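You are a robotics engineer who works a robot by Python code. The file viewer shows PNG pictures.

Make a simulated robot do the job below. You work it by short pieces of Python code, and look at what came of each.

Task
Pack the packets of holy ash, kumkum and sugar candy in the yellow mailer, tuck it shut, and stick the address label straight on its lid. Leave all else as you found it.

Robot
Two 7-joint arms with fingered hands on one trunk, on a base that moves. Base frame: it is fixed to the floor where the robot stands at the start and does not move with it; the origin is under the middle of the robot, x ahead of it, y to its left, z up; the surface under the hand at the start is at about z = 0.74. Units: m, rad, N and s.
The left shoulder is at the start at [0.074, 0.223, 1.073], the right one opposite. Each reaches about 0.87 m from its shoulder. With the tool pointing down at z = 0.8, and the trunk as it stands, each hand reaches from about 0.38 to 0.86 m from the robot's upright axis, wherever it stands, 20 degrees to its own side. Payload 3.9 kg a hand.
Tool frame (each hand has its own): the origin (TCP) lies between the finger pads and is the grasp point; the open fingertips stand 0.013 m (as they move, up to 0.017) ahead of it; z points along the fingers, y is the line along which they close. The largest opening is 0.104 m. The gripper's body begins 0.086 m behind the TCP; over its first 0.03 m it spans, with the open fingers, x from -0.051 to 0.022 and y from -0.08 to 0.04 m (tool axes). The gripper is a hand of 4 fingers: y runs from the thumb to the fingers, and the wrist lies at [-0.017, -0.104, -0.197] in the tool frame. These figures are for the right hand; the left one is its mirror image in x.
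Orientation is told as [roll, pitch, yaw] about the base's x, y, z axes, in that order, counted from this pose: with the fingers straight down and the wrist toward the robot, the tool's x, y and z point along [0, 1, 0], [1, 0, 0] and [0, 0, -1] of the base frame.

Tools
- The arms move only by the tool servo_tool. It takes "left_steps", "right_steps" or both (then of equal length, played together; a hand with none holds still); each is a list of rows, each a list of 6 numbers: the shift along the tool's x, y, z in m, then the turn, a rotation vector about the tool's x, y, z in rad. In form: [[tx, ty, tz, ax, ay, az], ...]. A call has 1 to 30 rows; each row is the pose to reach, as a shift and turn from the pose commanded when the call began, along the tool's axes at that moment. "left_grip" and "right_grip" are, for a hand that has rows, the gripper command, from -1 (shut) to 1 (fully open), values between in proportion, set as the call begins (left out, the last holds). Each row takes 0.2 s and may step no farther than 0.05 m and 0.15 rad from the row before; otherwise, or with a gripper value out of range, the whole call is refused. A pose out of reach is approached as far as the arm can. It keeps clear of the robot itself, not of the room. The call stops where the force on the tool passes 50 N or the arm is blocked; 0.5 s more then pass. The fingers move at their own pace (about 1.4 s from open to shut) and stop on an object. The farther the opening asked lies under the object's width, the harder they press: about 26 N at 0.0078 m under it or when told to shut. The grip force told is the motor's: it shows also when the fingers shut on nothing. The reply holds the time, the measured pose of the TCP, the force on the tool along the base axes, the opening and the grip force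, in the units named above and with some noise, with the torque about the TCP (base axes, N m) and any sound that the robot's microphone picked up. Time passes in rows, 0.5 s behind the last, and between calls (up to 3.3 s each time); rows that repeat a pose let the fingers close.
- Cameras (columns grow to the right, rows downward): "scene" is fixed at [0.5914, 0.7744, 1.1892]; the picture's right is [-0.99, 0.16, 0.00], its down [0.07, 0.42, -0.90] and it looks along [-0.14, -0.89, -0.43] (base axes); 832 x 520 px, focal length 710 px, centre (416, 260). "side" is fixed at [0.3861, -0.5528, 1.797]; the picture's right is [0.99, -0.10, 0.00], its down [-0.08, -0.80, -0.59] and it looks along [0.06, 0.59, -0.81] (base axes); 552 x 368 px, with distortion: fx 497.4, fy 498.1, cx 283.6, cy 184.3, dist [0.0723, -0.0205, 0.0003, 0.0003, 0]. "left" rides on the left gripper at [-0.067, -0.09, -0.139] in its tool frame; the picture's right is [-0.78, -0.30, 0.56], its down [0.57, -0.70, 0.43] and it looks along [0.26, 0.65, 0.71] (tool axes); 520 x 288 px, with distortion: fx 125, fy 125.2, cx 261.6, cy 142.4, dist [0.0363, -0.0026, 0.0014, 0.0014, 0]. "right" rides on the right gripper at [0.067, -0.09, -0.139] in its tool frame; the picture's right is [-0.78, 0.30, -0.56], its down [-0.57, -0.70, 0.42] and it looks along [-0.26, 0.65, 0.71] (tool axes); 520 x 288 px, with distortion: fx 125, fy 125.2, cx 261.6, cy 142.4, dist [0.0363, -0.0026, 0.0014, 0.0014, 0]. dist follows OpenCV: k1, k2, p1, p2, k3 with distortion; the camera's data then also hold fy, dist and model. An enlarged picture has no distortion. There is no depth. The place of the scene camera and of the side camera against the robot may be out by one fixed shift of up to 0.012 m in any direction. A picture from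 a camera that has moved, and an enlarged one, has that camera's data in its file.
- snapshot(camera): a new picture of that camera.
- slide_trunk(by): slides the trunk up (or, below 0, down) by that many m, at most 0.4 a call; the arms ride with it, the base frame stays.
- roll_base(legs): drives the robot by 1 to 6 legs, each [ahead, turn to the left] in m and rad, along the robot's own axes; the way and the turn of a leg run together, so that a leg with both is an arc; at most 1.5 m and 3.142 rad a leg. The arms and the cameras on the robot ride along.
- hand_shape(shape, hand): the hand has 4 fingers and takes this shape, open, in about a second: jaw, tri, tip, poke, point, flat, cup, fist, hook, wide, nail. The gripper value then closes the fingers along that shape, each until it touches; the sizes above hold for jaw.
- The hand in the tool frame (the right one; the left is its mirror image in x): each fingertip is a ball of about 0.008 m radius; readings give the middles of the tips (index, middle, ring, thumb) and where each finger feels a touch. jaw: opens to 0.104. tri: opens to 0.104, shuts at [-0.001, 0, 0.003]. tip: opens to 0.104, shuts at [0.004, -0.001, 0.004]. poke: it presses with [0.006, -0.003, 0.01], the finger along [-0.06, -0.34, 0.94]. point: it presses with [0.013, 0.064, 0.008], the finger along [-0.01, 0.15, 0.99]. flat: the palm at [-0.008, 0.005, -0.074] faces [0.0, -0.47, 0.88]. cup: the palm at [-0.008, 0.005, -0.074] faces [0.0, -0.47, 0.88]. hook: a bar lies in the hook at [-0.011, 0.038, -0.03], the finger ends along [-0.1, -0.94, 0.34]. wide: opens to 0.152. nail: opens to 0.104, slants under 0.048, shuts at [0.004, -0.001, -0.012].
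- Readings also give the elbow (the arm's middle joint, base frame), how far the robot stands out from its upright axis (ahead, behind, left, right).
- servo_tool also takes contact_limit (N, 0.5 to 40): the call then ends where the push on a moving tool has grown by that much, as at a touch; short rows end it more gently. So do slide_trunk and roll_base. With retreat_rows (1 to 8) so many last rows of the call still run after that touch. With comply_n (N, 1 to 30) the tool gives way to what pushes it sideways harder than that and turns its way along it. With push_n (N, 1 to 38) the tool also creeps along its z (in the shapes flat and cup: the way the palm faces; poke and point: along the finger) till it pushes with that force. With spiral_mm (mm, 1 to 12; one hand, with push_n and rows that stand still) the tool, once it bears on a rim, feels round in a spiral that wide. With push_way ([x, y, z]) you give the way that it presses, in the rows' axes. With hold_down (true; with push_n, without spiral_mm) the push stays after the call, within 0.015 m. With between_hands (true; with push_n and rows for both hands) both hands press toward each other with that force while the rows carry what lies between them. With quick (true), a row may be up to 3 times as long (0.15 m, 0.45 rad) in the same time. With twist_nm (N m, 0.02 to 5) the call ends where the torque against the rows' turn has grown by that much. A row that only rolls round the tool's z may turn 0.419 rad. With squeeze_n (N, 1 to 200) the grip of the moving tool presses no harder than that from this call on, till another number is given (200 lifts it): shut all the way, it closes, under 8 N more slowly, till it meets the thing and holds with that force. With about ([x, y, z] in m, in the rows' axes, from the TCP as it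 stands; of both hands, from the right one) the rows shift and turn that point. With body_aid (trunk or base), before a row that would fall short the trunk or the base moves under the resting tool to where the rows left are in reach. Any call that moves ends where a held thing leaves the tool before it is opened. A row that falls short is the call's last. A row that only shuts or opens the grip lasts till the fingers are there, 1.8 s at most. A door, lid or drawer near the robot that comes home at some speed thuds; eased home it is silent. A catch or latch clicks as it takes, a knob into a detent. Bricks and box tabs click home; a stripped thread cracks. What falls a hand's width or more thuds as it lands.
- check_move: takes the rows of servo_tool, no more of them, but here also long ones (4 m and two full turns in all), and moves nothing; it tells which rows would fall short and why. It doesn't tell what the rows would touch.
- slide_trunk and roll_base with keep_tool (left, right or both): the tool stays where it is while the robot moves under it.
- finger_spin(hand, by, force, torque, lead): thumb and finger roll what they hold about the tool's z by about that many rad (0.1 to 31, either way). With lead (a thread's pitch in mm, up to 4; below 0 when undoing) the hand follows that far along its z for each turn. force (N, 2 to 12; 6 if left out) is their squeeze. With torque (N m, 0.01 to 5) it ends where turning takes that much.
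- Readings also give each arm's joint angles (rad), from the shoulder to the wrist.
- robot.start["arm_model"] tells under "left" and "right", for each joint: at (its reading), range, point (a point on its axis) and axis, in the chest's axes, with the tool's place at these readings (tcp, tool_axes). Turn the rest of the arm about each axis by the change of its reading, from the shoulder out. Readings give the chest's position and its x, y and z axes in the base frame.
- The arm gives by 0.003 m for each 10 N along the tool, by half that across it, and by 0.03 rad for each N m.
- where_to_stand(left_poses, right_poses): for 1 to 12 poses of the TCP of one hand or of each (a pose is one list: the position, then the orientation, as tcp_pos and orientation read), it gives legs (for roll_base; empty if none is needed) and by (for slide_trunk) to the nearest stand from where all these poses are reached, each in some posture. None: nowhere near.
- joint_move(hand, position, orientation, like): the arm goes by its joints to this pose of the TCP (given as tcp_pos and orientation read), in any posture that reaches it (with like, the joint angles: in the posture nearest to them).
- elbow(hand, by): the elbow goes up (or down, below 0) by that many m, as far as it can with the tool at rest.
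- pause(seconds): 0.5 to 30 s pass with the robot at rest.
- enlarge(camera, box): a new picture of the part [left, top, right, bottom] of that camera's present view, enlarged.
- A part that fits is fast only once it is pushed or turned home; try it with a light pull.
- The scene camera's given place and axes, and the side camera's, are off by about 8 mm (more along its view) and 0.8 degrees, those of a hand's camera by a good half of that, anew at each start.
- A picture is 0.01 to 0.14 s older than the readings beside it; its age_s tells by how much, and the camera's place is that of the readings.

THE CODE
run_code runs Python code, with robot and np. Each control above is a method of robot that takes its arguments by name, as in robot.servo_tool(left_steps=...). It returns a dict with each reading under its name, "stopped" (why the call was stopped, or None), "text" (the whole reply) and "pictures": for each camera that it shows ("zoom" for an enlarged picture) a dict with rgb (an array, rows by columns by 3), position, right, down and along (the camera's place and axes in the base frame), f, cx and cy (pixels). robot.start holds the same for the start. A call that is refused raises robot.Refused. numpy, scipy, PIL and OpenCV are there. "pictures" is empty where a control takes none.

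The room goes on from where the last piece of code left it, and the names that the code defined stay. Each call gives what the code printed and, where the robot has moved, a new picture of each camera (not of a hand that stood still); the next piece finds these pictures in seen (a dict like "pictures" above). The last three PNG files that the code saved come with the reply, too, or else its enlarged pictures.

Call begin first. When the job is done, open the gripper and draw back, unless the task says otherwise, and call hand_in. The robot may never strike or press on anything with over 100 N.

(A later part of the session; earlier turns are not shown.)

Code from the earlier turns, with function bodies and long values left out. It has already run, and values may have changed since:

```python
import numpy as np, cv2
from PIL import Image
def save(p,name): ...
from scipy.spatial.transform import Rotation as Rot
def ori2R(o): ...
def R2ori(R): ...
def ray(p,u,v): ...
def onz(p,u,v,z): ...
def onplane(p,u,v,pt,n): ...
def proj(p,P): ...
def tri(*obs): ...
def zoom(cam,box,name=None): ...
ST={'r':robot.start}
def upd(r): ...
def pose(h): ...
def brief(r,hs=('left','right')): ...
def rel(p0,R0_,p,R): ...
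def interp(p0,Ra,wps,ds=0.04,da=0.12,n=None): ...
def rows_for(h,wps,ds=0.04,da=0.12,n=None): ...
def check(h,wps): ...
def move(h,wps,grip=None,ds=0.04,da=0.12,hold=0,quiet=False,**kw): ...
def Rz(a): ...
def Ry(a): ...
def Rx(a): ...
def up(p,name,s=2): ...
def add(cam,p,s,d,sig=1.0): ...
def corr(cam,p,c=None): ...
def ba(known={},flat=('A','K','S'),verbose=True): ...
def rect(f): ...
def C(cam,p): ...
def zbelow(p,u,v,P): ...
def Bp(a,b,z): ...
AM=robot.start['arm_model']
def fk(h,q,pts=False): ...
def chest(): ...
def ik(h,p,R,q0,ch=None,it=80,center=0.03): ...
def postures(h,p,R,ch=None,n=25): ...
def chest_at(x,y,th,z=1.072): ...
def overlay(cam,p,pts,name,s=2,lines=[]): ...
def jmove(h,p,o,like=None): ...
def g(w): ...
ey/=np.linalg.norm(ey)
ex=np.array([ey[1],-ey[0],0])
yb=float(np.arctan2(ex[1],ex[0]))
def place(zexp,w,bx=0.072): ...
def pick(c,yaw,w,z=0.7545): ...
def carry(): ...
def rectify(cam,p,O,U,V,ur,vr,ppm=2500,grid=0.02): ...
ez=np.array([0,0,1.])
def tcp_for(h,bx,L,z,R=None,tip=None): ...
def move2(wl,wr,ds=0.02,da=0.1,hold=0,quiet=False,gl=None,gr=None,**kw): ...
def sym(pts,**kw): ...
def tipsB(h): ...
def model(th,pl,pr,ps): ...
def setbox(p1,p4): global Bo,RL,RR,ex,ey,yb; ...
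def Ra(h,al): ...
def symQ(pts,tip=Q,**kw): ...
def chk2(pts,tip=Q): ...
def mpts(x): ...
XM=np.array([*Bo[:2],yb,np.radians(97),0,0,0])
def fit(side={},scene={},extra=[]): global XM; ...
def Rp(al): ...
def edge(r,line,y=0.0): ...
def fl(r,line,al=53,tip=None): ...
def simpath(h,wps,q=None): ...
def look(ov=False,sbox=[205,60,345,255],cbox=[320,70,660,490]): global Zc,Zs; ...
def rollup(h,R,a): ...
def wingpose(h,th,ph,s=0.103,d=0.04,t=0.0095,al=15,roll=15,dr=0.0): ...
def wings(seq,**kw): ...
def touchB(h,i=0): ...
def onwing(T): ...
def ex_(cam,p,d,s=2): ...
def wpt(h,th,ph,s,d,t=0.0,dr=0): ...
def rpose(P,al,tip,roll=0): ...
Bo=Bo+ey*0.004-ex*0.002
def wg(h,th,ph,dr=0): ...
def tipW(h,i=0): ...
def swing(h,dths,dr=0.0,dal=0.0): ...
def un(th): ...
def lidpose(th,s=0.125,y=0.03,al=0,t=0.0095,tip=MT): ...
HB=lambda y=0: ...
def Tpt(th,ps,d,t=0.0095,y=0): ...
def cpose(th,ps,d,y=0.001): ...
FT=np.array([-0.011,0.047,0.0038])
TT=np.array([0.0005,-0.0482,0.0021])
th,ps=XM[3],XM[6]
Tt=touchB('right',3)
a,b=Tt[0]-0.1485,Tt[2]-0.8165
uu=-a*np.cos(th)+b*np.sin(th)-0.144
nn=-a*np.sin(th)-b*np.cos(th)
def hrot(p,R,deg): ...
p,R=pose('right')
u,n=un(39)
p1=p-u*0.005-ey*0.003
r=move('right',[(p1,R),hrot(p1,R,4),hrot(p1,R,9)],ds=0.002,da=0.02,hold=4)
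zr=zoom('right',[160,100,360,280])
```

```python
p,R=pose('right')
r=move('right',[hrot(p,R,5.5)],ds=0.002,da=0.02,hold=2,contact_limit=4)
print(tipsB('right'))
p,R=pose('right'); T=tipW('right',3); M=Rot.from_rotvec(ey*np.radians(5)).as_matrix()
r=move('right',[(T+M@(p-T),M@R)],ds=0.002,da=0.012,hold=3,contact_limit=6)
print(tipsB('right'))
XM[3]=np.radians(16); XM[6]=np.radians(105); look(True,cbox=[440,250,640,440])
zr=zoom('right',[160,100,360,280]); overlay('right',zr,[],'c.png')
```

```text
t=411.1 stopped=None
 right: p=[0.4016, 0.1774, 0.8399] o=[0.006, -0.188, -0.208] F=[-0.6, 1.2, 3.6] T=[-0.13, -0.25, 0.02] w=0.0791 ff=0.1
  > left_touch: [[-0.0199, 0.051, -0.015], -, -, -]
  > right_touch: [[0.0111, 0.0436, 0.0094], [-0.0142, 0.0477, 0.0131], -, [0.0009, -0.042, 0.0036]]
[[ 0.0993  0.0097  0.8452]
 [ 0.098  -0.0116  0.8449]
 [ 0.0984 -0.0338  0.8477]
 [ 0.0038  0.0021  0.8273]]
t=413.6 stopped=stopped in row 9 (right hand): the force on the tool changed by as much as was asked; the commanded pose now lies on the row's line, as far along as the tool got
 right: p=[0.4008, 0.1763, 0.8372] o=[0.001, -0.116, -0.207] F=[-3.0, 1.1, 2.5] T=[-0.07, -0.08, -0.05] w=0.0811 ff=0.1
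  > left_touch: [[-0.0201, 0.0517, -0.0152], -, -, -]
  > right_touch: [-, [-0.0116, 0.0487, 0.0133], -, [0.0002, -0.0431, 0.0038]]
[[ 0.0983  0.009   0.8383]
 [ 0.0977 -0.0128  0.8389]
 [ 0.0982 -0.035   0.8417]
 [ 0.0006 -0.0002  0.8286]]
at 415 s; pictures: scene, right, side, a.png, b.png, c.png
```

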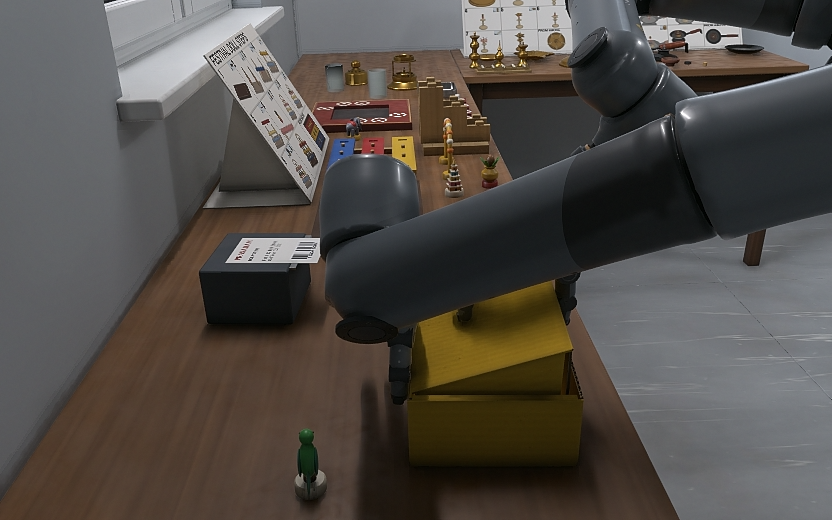

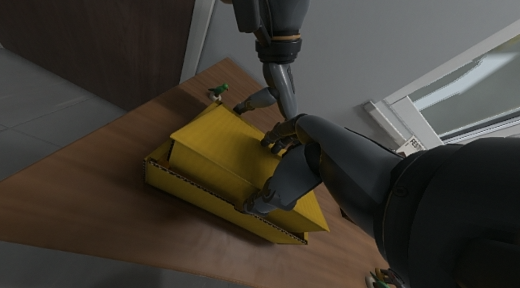

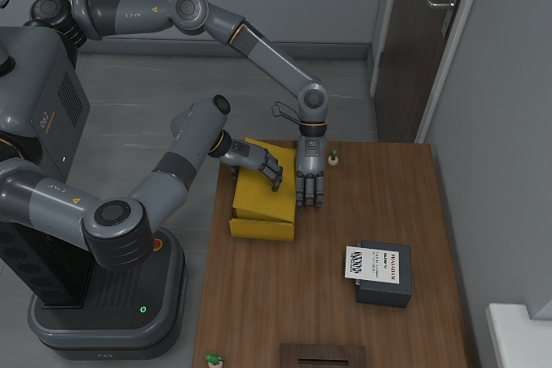

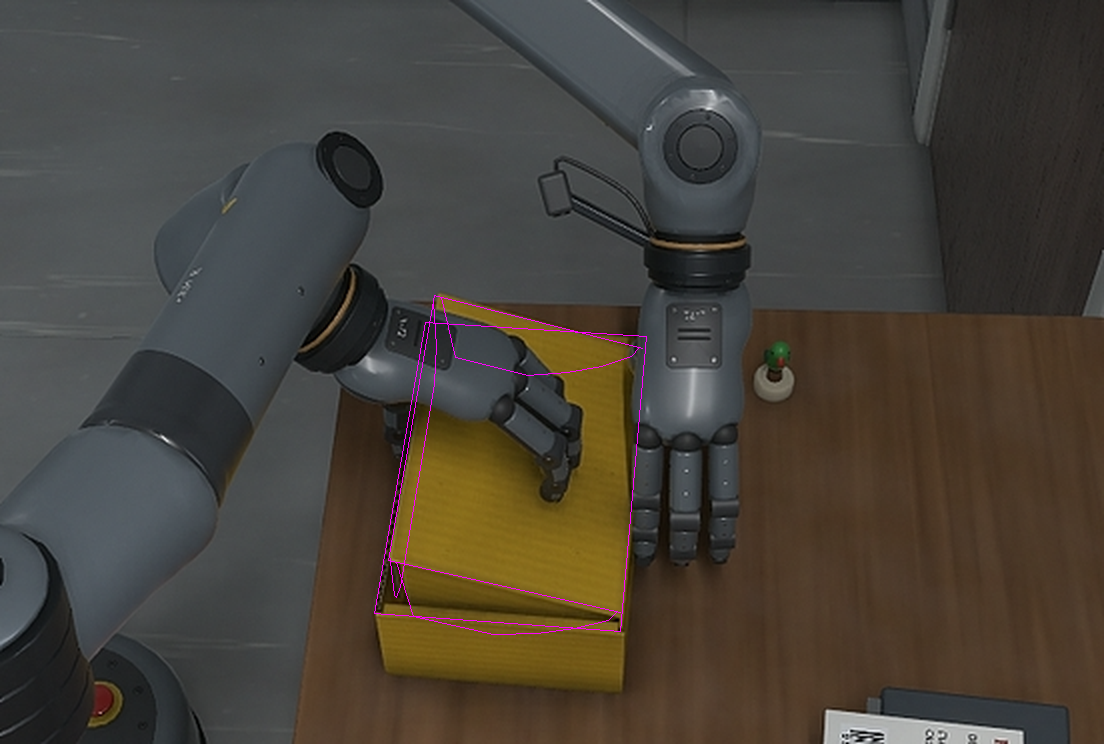

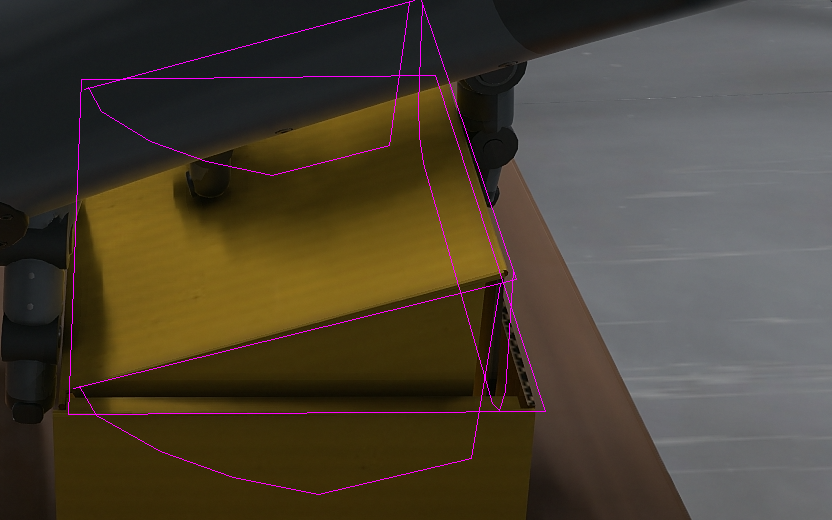

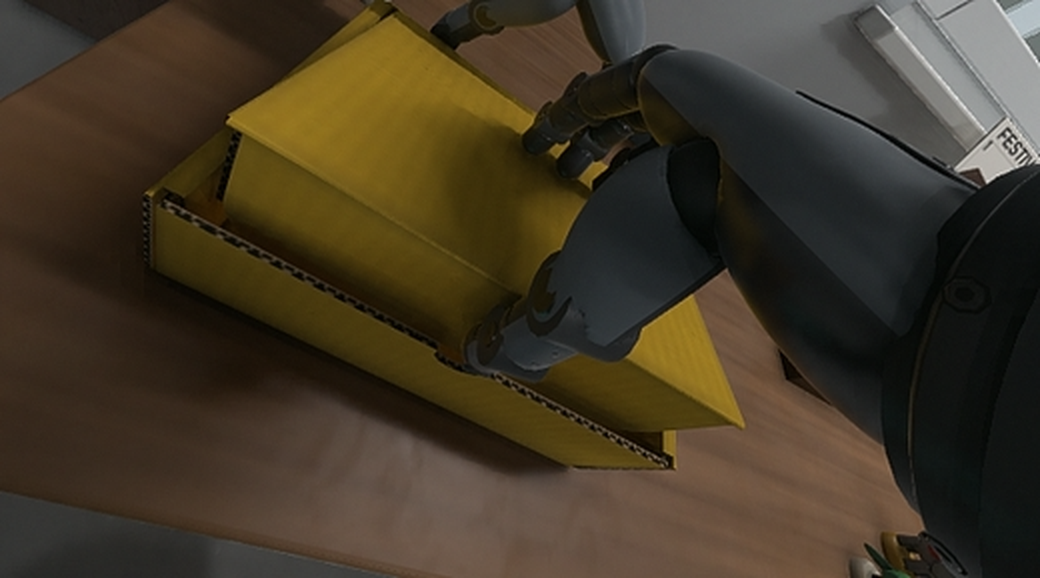

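```python
F0=tipW('right',1); R=Rp(0)
r=move('right',[(F0-R@np.array([-0.011,0.0595,0.0039]),R)],ds=0.004,da=0.04,grip=1,hold=3)
print(tipsB('right'))
F0=tipW('right',1); p,R=pose('right')
r=move('right',[(p-ez*0.018-ex*0.003,R)],ds=0.0015,hold=2,contact_limit=7)
print(tipsB('right')); print(r['text'])
XM[3]=np.radians(0); XM[6]=np.radians(90); look(False,cbox=[390,250,640,480])
zr=zoom('right',[140,100,360,280]); overlay('right',zr,[],'c.png')
```

```text
t=419.1 stopped=None
 right: p=[0.3886, 0.1784, 0.841] o=[0.002, -0.002, -0.193] F=[-0.5, -0.6, 0.4] T=[-0.02, 0.01, 0.0] w=0.1033 ff=0.1
[[ 0.0969  0.0103  0.8384]
 [ 0.0976 -0.012   0.8379]
 [ 0.0966 -0.0363  0.8395]
 [-0.0213 -0.0007  0.8407]]
t=422.7 stopped=None
 right: p=[0.3875, 0.1792, 0.8241] o=[0.001, -0.009, -0.192] F=[-0.1, -0.2, 3.7] T=[-0.09, -0.23, -0.05] w=0.1018 ff=0.2
  > left_touch: [[-0.02, 0.0487, -0.0152], -, -, -]
  > right_touch: [-, [-0.0117, 0.0627, 0.0115], -, -]
[[ 0.0957  0.011   0.8219]
 [ 0.0964 -0.0113  0.8214]
 [ 0.0954 -0.0356  0.8231]
 [-0.0225 -0.0002  0.8234]]
t: 422.7
left_tcp_pos: [0.517, 0.1736, 0.7945]
left_orientation: [0.0, 0.003, -1.691]
left_contact_force: [0.6, -1.2, 0.1]
left_mean force: [0.38, -0.32, -0.03]
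left_torque: [0.01, 0.02, 0.03]
left_grip_width: 0.0938
left_finger_force: 0.0
left_shape: jaw
left_fingertips: [[-0.0122, 0.0581, 0.0033], [0.0111, 0.0607, 0.0041], [0.0349, 0.0601, -0.0001], [-0.0004, -0.0605, 0.0015]]
left_touch: [[-0.02, 0.0487, -0.0152], -, -, -]
left_joint angles: [1.597, 0.527, -2.04, 0.859, -0.211, 0.929, 1.614]
left_elbow: [0.2783, 0.4722, 1.0938]
right_tcp_pos: [0.3875, 0.1792, 0.8241]
right_orientation: [0.001, -0.009, -0.192]
right_contact_force: [-0.1, -0.2, 3.7]
right_mean force: [0.35, -0.23, 3.73]
right_torque: [-0.09, -0.23, -0.05]
right_grip_width: 0.1018
right_finger_force: 0.2
right_shape: jaw
right_fingertips: [[0.0117, 0.0587, 0.0027], [-0.0106, 0.0595, 0.0032], [-0.0349, 0.0587, 0.0015], [0.0, -0.0594, 0.0002]]
right_touch: [-, [-0.0117, 0.0627, 0.0115], -, -]
right_joint angles: [1.51, 0.902, -1.438, 1.923, -2.176, 1.319, -1.599]
right_elbow: [0.179, -0.1325, 1.1173]
right joints allow a turn about the tool's z of: [2.094, -0.873]
trunk travel left (down, up): [-0.521, 0.419]
robot x, y, heading: [-0.1221, 0.2616, -0.115]
stands out: [0.712, 0.235, 0.335, 0.421]
chest position: [-0.1247, 0.2605, 1.0673]
chest axes: [[0.9936, -0.1125, 0.0001], [0.1125, 0.9936, 0.0001], [-0.0001, -0.0001, 1.0]]
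at 425 s; pictures: scene, right, side, a.png, b.png, c.png
```

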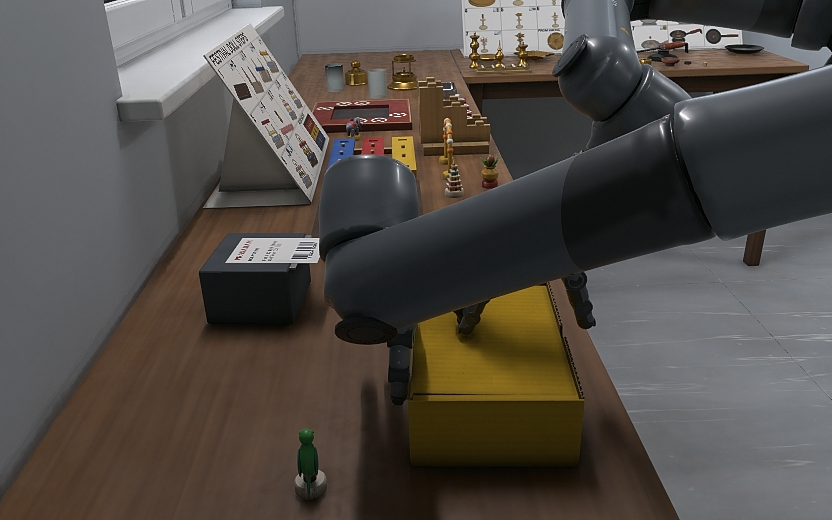

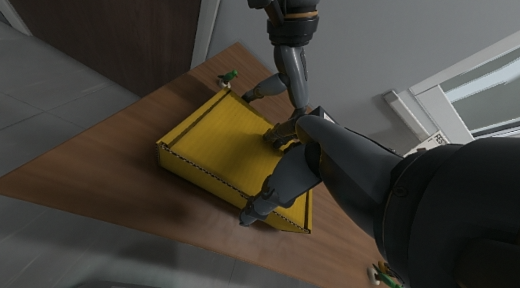

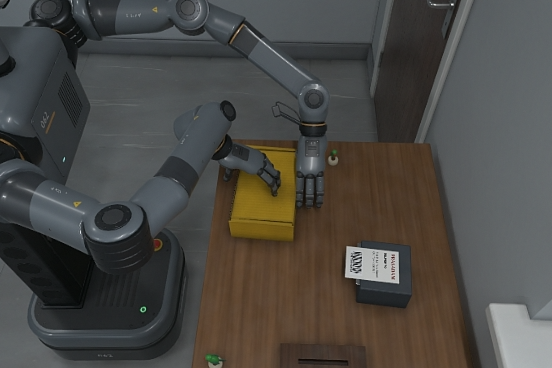

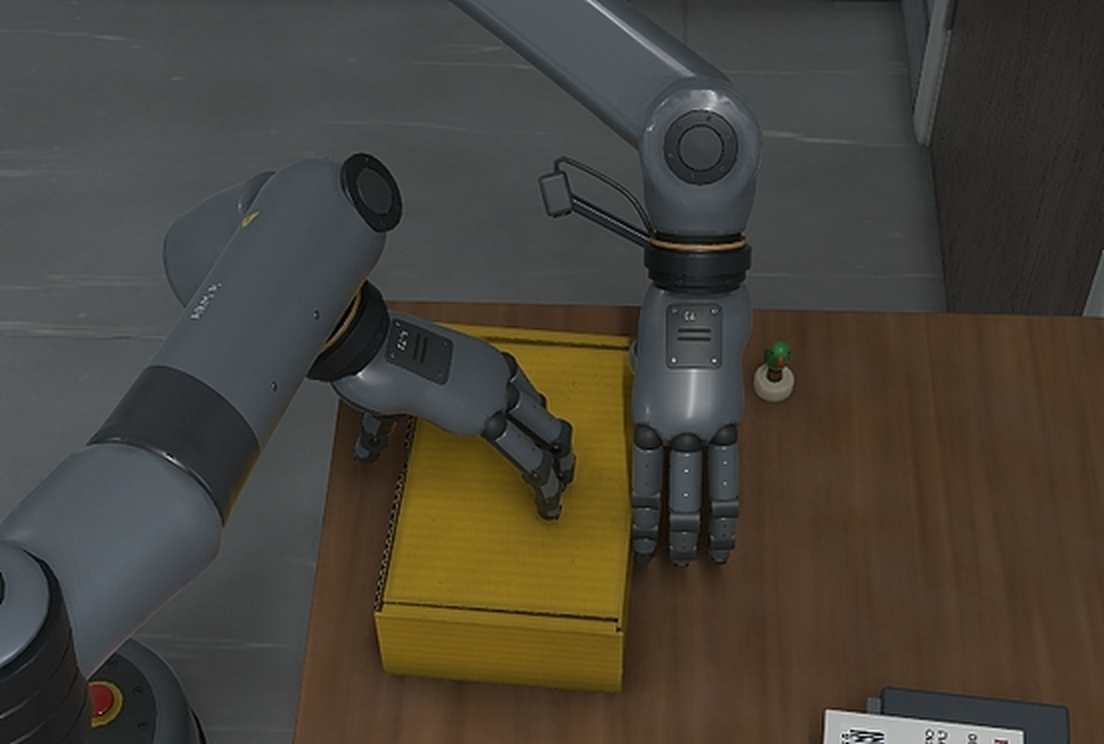

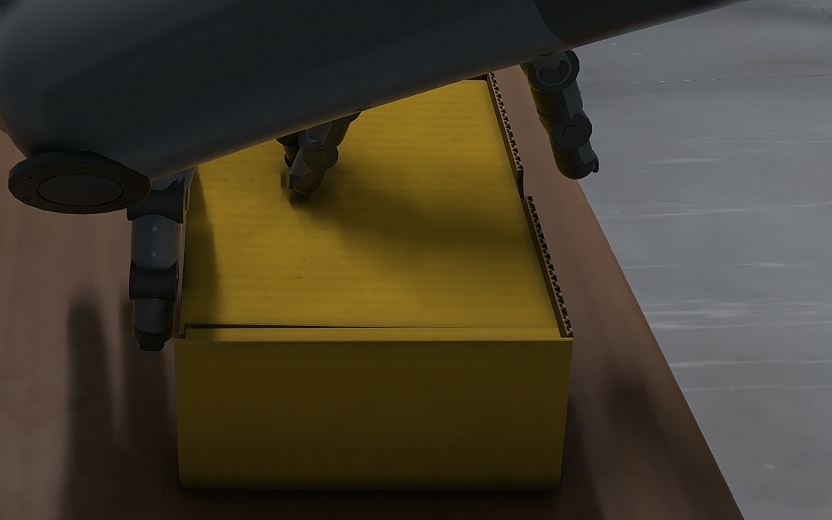

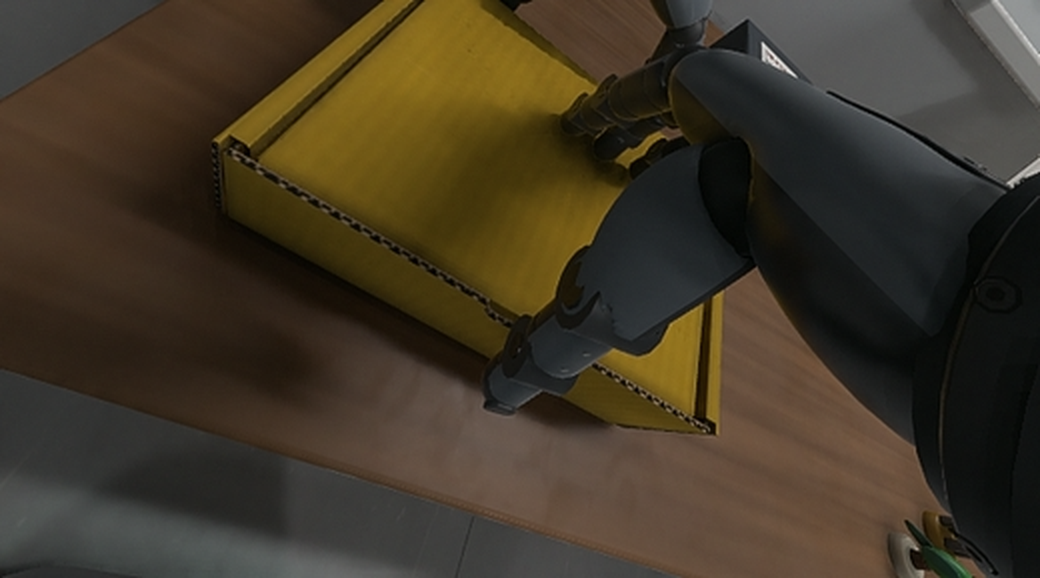

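```python
p,R=pose('right')
r=move('right',[(p-ez*0.006,R)],ds=0.001,hold=2,contact_limit=6)
print(tipsB('right')[1])
r=upd(robot.pause(seconds=3)); brief(r,('right',))
zoom('scene',[390,250,640,480],'a.png')
p,R=pose('right')
for dz in (0.006,0.012,0.02):
    r=move('right',[(p+ez*dz,R)],ds=0.002,hold=4); print(r.get('right_mean force'),tipsB('right')[1])
r=move('right',[(p+ez*0.05,R)],ds=0.005,hold=2)
Zc=zoom('scene',[390,250,640,480],'b.png')
zr=zoom('right',[140,80,360,280]); overlay('right',zr,[],'c.png')
```

```text
t=428.4 stopped=stopped in row 7 (right hand): the force on the tool changed by as much as was asked; the commanded pose now lies on the row's line, as far along as the tool got
 right: p=[0.3875, 0.1797, 0.8238] o=[0.001, -0.016, -0.194] F=[-0.3, 0.2, 2.6] T=[-0.08, -0.19, 0.01] w=0.1018 ff=0.0
  > left_touch: [[-0.0204, 0.0499, -0.0158], -, -, -]
  > right_touch: [-, [-0.0111, 0.0616, 0.0123], -, -]
[ 0.0959 -0.011   0.8203]
t=431.6 stopped=None
 right: p=[0.3864, 0.1787, 0.8258] o=[0.0, -0.006, -0.184] F=[-1.3, -0.5, 3.7] T=[-0.06, -0.21, 0.02] w=0.1018 ff=0.1
  > left_touch: [[-0.0194, 0.0525, -0.0145], -, -, -]
  > right_touch: [-, [-0.0109, 0.0629, 0.0118], -, -]
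t=434.1 stopped=None
 right: p=[0.3862, 0.1778, 0.8296] o=[0.0, 0.003, -0.185] F=[0.1, 0.0, -0.7] T=[-0.01, -0.03, -0.02] w=0.1018 ff=0.1
[0.01, 0.2, 0.23] [ 0.0963 -0.0129  0.8251]
t=436.2 stopped=None
 right: p=[0.3878, 0.1796, 0.8368] o=[0.0, -0.007, -0.186] F=[0.3, 0.7, 0.0] T=[-0.01, -0.01, 0.02] w=0.1018 ff=0.0
[-0.25, 0.2, 0.1] [ 0.0975 -0.0109  0.8329]
t=438.3 stopped=None
 right: p=[0.3849, 0.179, 0.8464] o=[0.0, -0.007, -0.186] F=[1.0, -0.3, -0.4] T=[-0.01, -0.01, 0.01] w=0.1018 ff=0.0
[-0.07, 0.13, 0.13] [ 0.0948 -0.0121  0.8425]
t=440.2 stopped=None
 right: p=[0.3863, 0.1796, 0.8756] o=[0.0, -0.007, -0.186] F=[-0.2, 0.6, 0.5] T=[-0.03, -0.01, 0.0] w=0.1018 ff=0.0
at 441 s; pictures: scene, right, side, a.png, b.png, c.png
```

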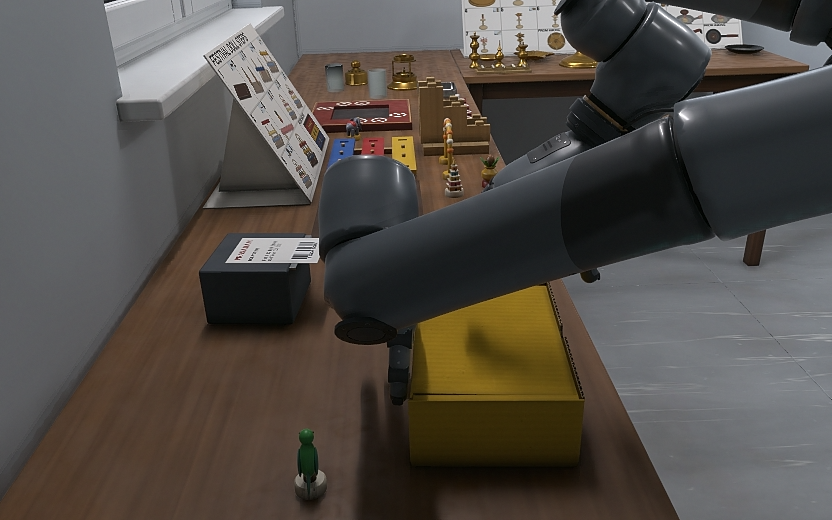

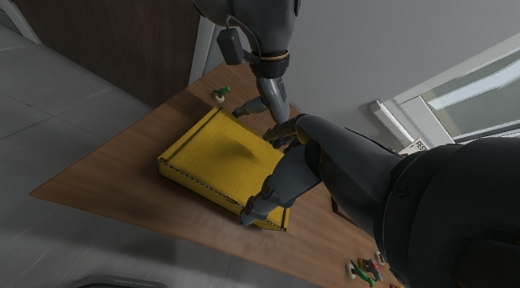

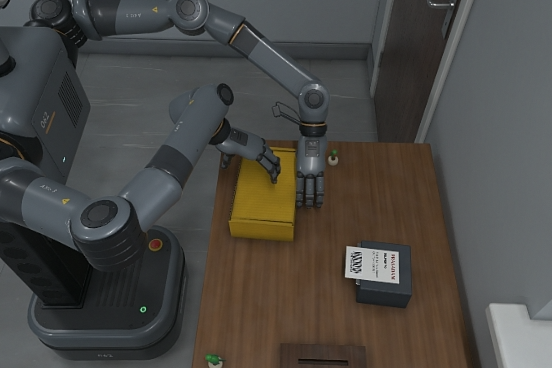

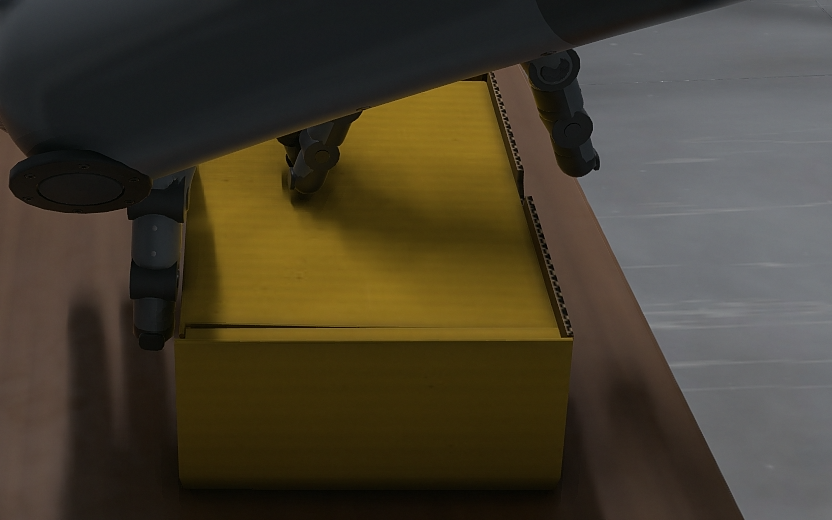

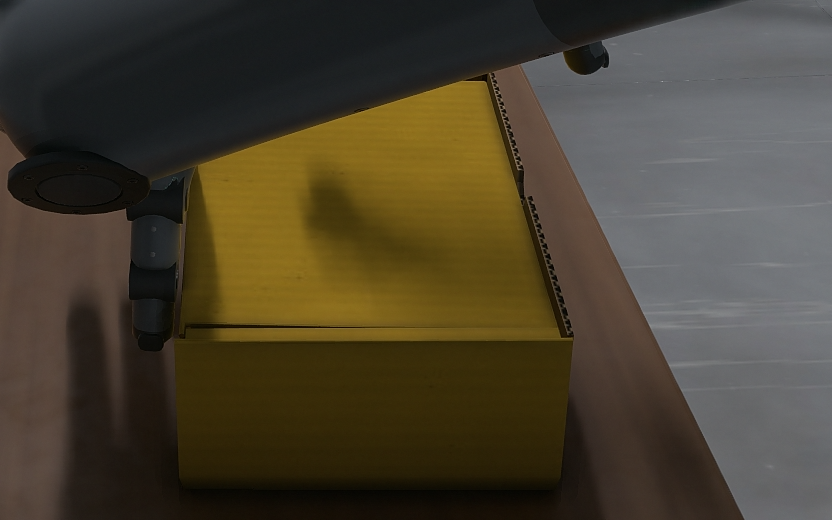

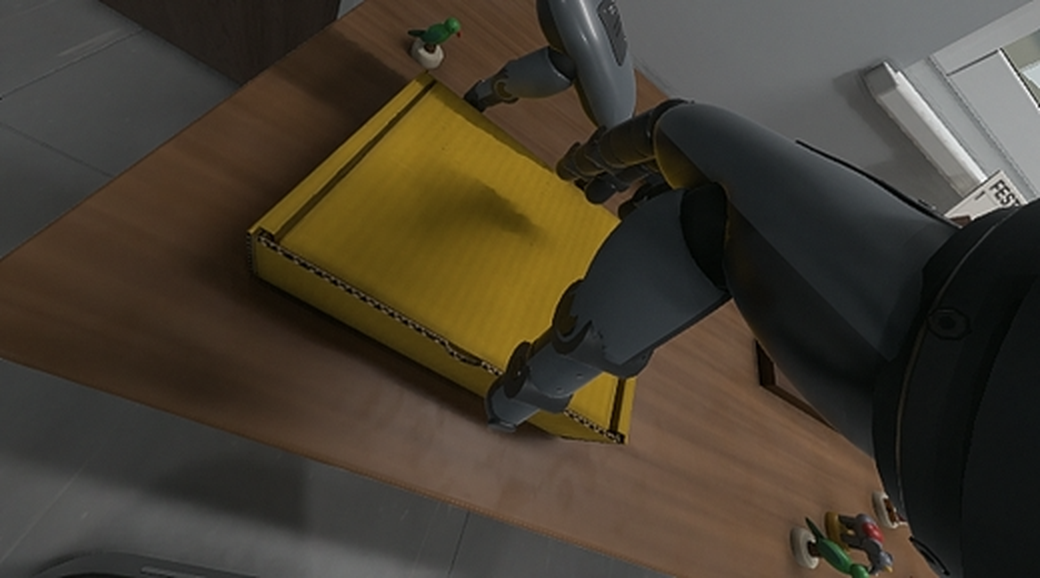

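```python
print(pose('left'), pose('right'))
print(Bo, yb, ex, ey)
print(ST['r']['text'])
```

```text
(array([0.5173, 0.1737, 0.7942]), array([[ 0.9927, -0.1209,  0.0002],
       [-0.1209, -0.9927,  0.002 ],
       [ 0.    , -0.002 , -1.    ]])) (array([0.3863, 0.1796, 0.8756]), array([[ 0.1849,  0.9827,  0.0069],
       [ 0.9828, -0.1849, -0.0013],
       [ 0.    ,  0.007 , -1.    ]]))
[0.3514 0.1865 0.815 ] -0.18733108873589166 [ 0.9825 -0.1862  0.    ] [0.1862 0.9825 0.    ]
t: 440.2
left_tcp_pos: [0.5173, 0.1737, 0.7942]
left_orientation: [0.0, 0.002, -1.692]
left_contact_force: [0.4, -1.4, 1.3]
left_mean force: [0.38, -0.43, 0.02]
left_torque: [0.01, 0.02, 0.01]
left_grip_width: 0.095
left_finger_force: 0.1
left_shape: jaw
left_fingertips: [[-0.0125, 0.0588, 0.003], [0.0111, 0.0607, 0.0041], [0.0349, 0.0601, -0.0001], [-0.0004, -0.0605, 0.0015]]
left_joint angles: [1.597, 0.527, -2.04, 0.859, -0.211, 0.929, 1.614]
left_elbow: [0.2783, 0.4722, 1.0938]
right_tcp_pos: [0.3863, 0.1796, 0.8756]
right_orientation: [0.0, -0.007, -0.186]
right_contact_force: [-0.2, 0.6, 0.5]
right_mean force: [-0.13, -0.53, 0.54]
right_torque: [-0.03, -0.01, 0.0]
right_grip_width: 0.1018
right_finger_force: 0.0
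right_shape: jaw
right_fingertips: [[0.0117, 0.0587, 0.0027], [-0.011, 0.0604, 0.0043], [-0.0349, 0.0587, 0.0015], [0.0, -0.0594, 0.0002]]
right_joint angles: [1.576, 0.953, -1.375, 1.936, -2.066, 1.365, -1.67]
right_elbow: [0.1724, -0.1383, 1.1399]
right joints allow a turn about the tool's z of: [5.236, -0.873]
trunk travel left (down, up): [-0.521, 0.419]
robot x, y, heading: [-0.1221, 0.2616, -0.115]
stands out: [0.712, 0.235, 0.335, 0.426]
chest position: [-0.1246, 0.26, 1.0683]
chest axes: [[0.9937, -0.1125, -0.0003], [0.1125, 0.9937, 0.0], [0.0003, 0.0, 1.0]]
at 441 s; pictures: none, as the robot has not moved
```

```python
p,R=pose('left')
r=move('left',[(p+0.015*ex,R)],ds=0.008)
p,R=pose('left')
r=move('left',[(p+[0,0,0.04],R),(p+[0,0,0.16],R)],ds=0.02)
p,R=pose('left')
check('left',[(np.array([0.40,0.45,0.98]),R)])
```

```text
t=444.2 stopped=None
 left: p=[0.5331, 0.1717, 0.7928] o=[0.0, 0.002, -1.692] F=[-0.5, -0.4, 0.0] T=[0.01, -0.01, 0.02] w=0.095 ff=0.1
t=446.6 stopped=None
 left: p=[0.5329, 0.1722, 0.9556] o=[0.002, 0.002, -1.692] F=[0.1, 0.0, 0.0] T=[0.01, -0.03, -0.02] w=0.095 ff=0.0
every row is in reach
left fingertips at the last pose, as now bent (base frame): [[0.379, 0.393, 0.975], [0.402, 0.389, 0.974], [0.426, 0.386, 0.978], [0.405, 0.509, 0.978]]
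at 447 s; pictures: scene, left, side
```

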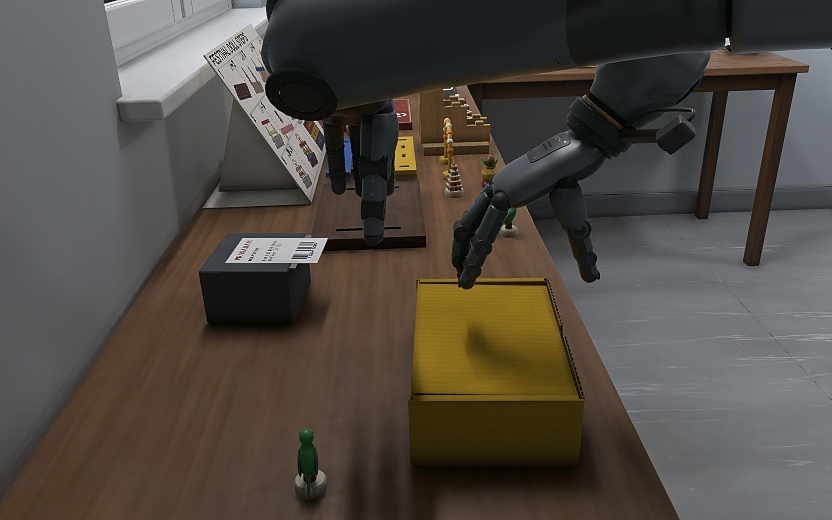

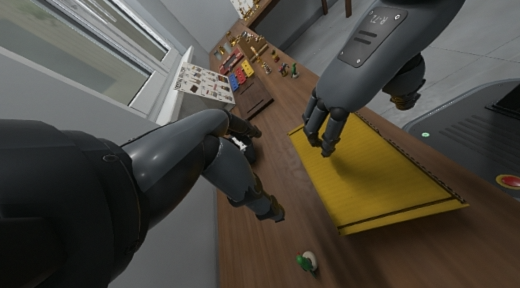

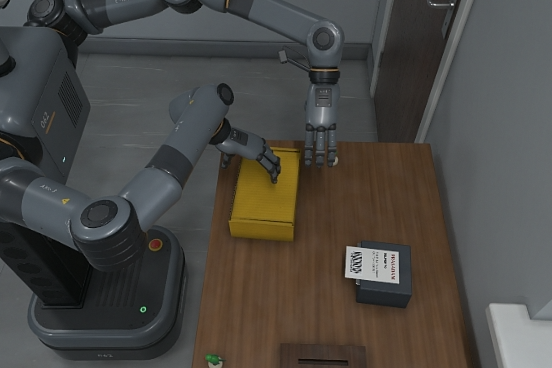

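```python
p,R=pose('left')
check('left',[(np.array([0.33,0.47,0.97]),R)])
r=move('left',[(np.array([0.33,0.47,0.97]),R)],ds=0.03)
p,R=pose('right')
r=move('right',[(p+[0,0,0.06],R),(np.array([0.42,-0.02,0.97]),R)],ds=0.03)
Z1=zoom('scene',[190,215,350,335],'a.png')
Z2=zoom('side',[330,228,425,318],'b.png')
```

```text
every row is in reach
left fingertips at the last pose, as now bent (base frame): [[0.309, 0.412, 0.965], [0.332, 0.409, 0.964], [0.356, 0.406, 0.968], [0.335, 0.529, 0.968]]
t=452.4 stopped=None
 left: p=[0.3285, 0.4679, 0.9674] o=[0.002, 0.002, -1.692] F=[0.4, 0.1, 0.1] T=[0.0, 0.01, -0.05] w=0.095 ff=0.1
t=455.2 stopped=None
 right: p=[0.4189, -0.0204, 0.9698] o=[0.0, -0.007, -0.186] F=[0.4, 0.9, 0.0] T=[-0.06, 0.02, -0.03] w=0.1018 ff=0.0
at 456 s; pictures: scene, right, left, side, a.png, b.png
```

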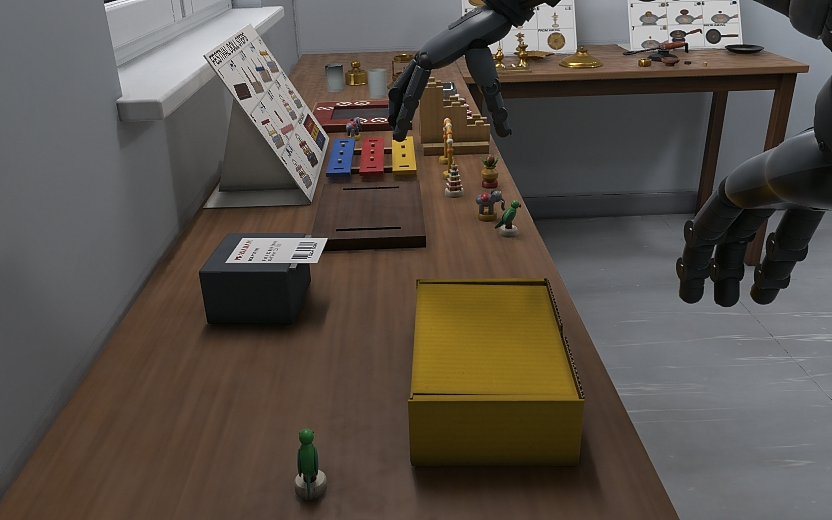

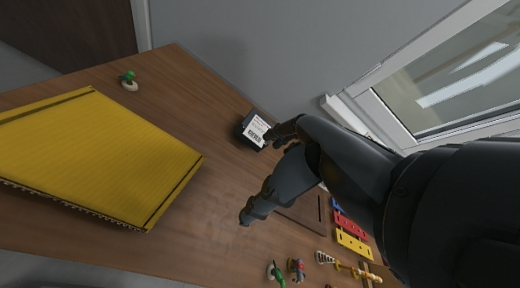

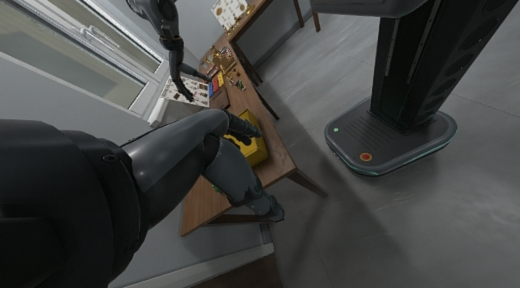

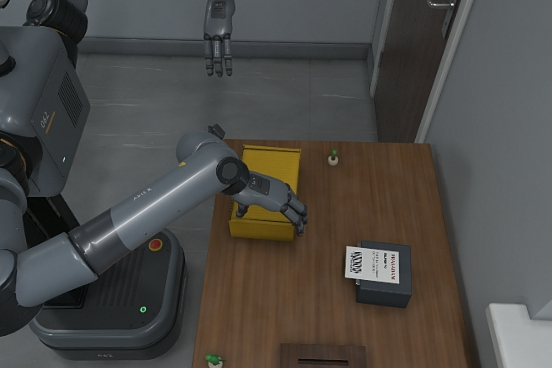

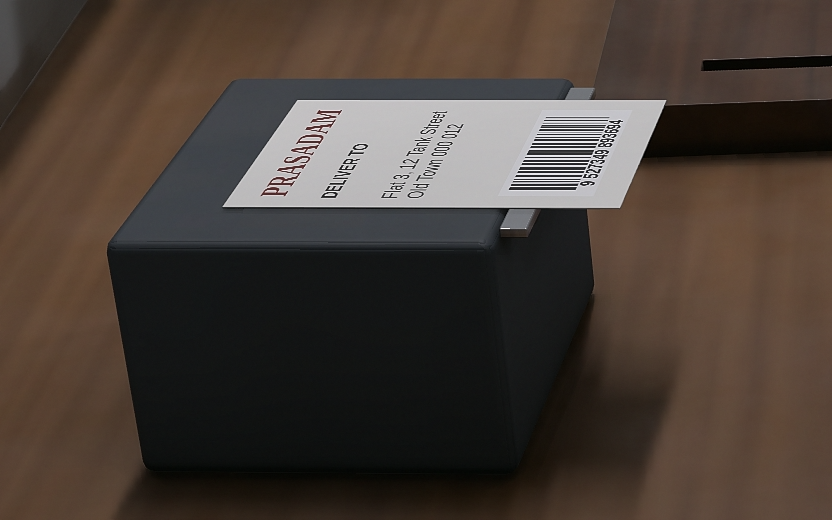

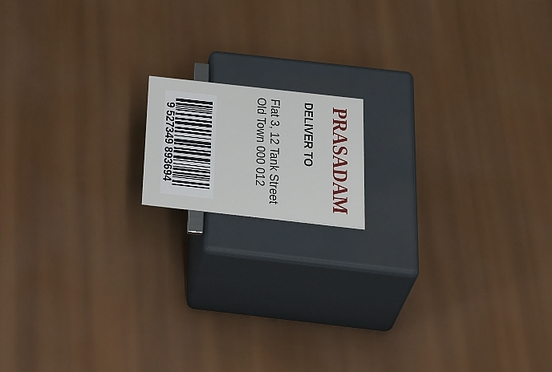

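```python
print(np.array(AM['right']['range']))
def Ru(yaw,tilt):
    d=np.array([np.cos(yaw),np.sin(yaw),0]); t=np.radians(tilt)
    z=np.cos(t)*d-np.sin(t)*ez; y=-np.cos(t)*ez-np.sin(t)*d
    return np.c_[np.cross(y,z),y,z]
yl=-0.225
for h in ['right','left']:
    for nm,p,R in [('pick',[0.593,-0.063,0.816],Ru(yl,0)),('pick10',[0.593,-0.063,0.816],Ru(yl,10)),('pre',[0.5,-0.04,0.93],Ru(yl,0)),('place',Bp(0.032,0,0.85),Ru(yb,20))]:
        print(h,nm,R2ori(R).round(3))
        for q,m,el in postures(h,np.array(p),R)[:6]: print('   ',q.round(2),round(m,2),el.round(2))
```

```text
[[-1.1519  2.9671]
 [-0.4014  2.5656]
 [-2.5656  2.5656]
 [ 0.0349  2.5133]
 [-2.8623  2.8623]
 [-2.0071  2.0071]
 [-3.002   3.002 ]]
solution.py:74: UserWarning: Gimbal lock detected. Setting third angle to zero since it is not possible to uniquely determine all angles.
right pick [-2.917  1.571  0.   ]
    [ 0.87  0.94 -1.18  1.61  0.26 -0.91 -1.72] 0.91 [ 0.11 -0.18  0.98]
    [ 1.27  1.02 -1.45  1.44 -2.5   0.77  1.32] 0.37 [ 0.14 -0.17  1.07]
right pick10 [-0.     1.396  2.917]
    [ 1.04  0.99 -1.3   1.62  0.6  -0.95 -1.83] 0.89 [ 0.13 -0.18  1.02]
    [ 1.33  1.01 -1.48  1.34 -2.14  0.79  1.05] 0.72 [ 0.15 -0.17  1.08]
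    [ 0.64 -0.31  0.65  1.55  2.83  1.19 -0.34] 0.04 [0.11 0.1  0.85]
right pre [-2.917  1.571  0.   ]
    [ 1.26  1.33 -1.22  1.95 -2.37  1.06  1.28] 0.49 [ 0.08 -0.22  1.11]
    [ 0.88  1.24 -1.07  2.15  0.42 -1.2  -1.7 ] 0.36 [ 0.06 -0.23  1.03]
right place [0.    1.222 2.954]
    [ 1.75  0.77 -1.66  1.96 -2.01  1.25  1.76] 0.55 [ 0.2  -0.08  1.17]
    [ 1.41  0.81 -1.57  2.28  0.8  -1.5  -1.2 ] 0.24 [ 0.19 -0.12  1.08]
    [ 0.07 -0.35 -0.41  2.18  2.6   1.78  0.18] 0.06 [-0.02  0.13  0.8 ]
left pick [-2.917  1.571  0.   ]
left pick10 [-0.     1.396  2.917]
left pre [-2.917  1.571  0.   ]
    [ 1.62  0.03 -1.53  1.21  0.66 -1.25 -1.48] 0.44 [0.25 0.33 1.07]
    [ 1.94 -0.01 -1.71  0.89 -1.98  1.01  1.46] 0.4 [0.22 0.3  1.15]
left place [0.    1.222 2.954]
    [ 1.76  0.69 -1.65  1.92 -2.01  1.19  1.66] 0.6 [0.27 0.5  1.17]
    [ 1.47  0.73 -1.6   2.23  0.81 -1.42 -1.28] 0.28 [0.27 0.53 1.09]
    [ 0.09 -0.36 -0.45  2.13  2.65  1.76  0.12] 0.04 [0.   0.35 0.81]
at 456 s; pictures: none, as the robot has not moved
```

```python
q0=np.array(ST['r']['right_joint angles'])
pt=np.array([0.52,-0.046,0.95]); Rt=Ru(yl,20)
q1,e,m,el=ik('right',pt,Rt,[1.4,1.1,-1.3,1.8,-2.2,1.0,1.3]); print(q0,q1.round(2),e,m,el)
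cp,cR=chest()
for s in np.linspace(0,1,9):
    t,R_=fk('right',q0+(q1-q0)*s); print((cp+cR@t).round(3), (cR@R_[:,2]).round(2))
r=jmove('right',pt,R2ori(Rt),like=q1)
p,R=pose('right'); print(R.round(3)); print(Rt.round(3))
r=move('right',[(pt,Rt)],grip=-1,hold=8,squeeze_n=8)
print(r['right_fingertips'])
Z1=zoom('scene',[270,0,520,190],'a.png')
```

```text
[ 1.491  1.504 -1.237  1.862 -1.763  1.176 -2.29 ] [ 1.55  1.27 -1.42  1.63 -1.78  1.12  0.89] 1.4488835837920476e-16 0.8848231510536821 [ 0.1038 -0.1973  1.1534]
[ 0.42  -0.02   0.971] [ 0.01 -0.   -1.  ]
[ 0.437 -0.007  0.969] [ 0.08  0.23 -0.97]
[0.455 0.001 0.97 ] [ 0.21  0.4  -0.89]
[0.474 0.003 0.971] [ 0.38  0.5  -0.78]
[ 0.492 -0.001  0.972] [ 0.57  0.5  -0.65]
[ 0.506 -0.01   0.971] [ 0.74  0.42 -0.52]
[ 0.516 -0.022  0.967] [ 0.87  0.25 -0.42]
[ 0.52  -0.035  0.96 ] [ 0.93  0.03 -0.36]
[ 0.52  -0.046  0.95 ] [ 0.92 -0.21 -0.34]
t=462.1 stopped=None
 right: p=[0.5197, -0.0448, 0.9498] o=[-0.005, 1.218, 2.913] F=[0.5, 0.2, -0.5] T=[0.0, -0.02, 0.03] w=0.1018 ff=0.0
[1.504, 1.262, -1.36, 1.625, -1.798, 1.148, 0.883]
[[-0.222 -0.337  0.915]
 [-0.975  0.078 -0.208]
 [-0.002 -0.938 -0.346]]
[[-0.223 -0.333  0.916]
 [-0.975  0.076 -0.21 ]
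 [ 0.    -0.94  -0.342]]
t=464.5 stopped=None
 right: p=[0.521, -0.0457, 0.9493] o=[-0.001, 1.22, 2.916] F=[0.0, 0.0, -0.1] T=[-0.01, 0.0, -0.03] w=0.0482 ff=0.1
[[0.0085, 0.0238, 0.0042], [-0.0112, 0.0288, 0.0044], [-0.0319, 0.0289, 0.0001], [0.0006, -0.0386, 0.0034]]
at 465 s; pictures: scene, right, side, a.png
```

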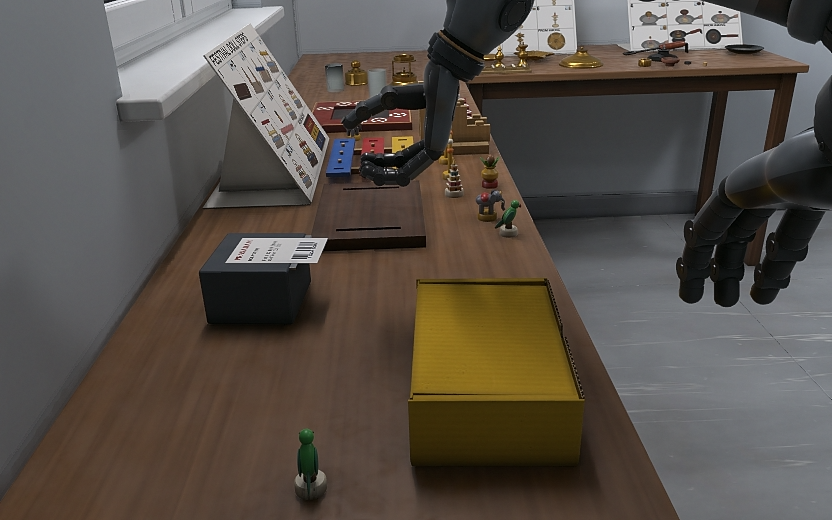

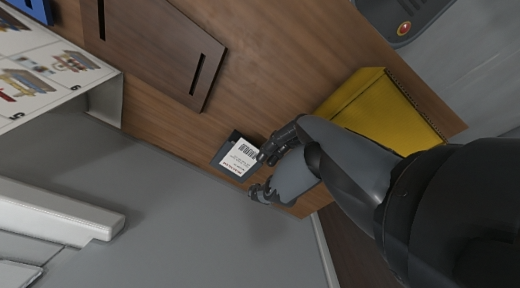

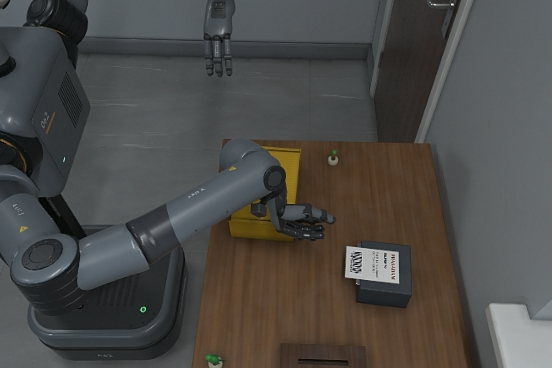

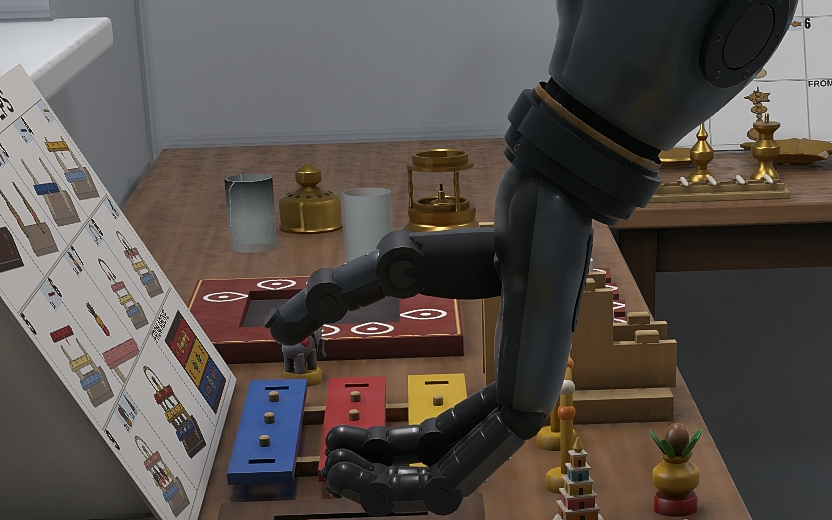

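```python
r=upd(robot.pause(seconds=1.5)); print(r['right_grip_width'],r['right_finger_force'],r['right_fingertips'])
Z1=zoom('scene',[310,50,500,210])
p,R=pose('right')
im=rectify('scene',Z1,p,R[:,2],R[:,1],(0.04,-0.14),(-0.09,0.07),ppm=4000,grid=0.01)
Image.fromarray(im).save('a.png')
```

```text
0.0002 8.0 [[0.0063, 0.004, 0.0037], [-0.0108, 0.0026, 0.003], [-0.0296, 0.0039, -0.0005], [-0.0006, -0.0063, 0.003]]
at 469 s; pictures: scene, right, side, a.png
```

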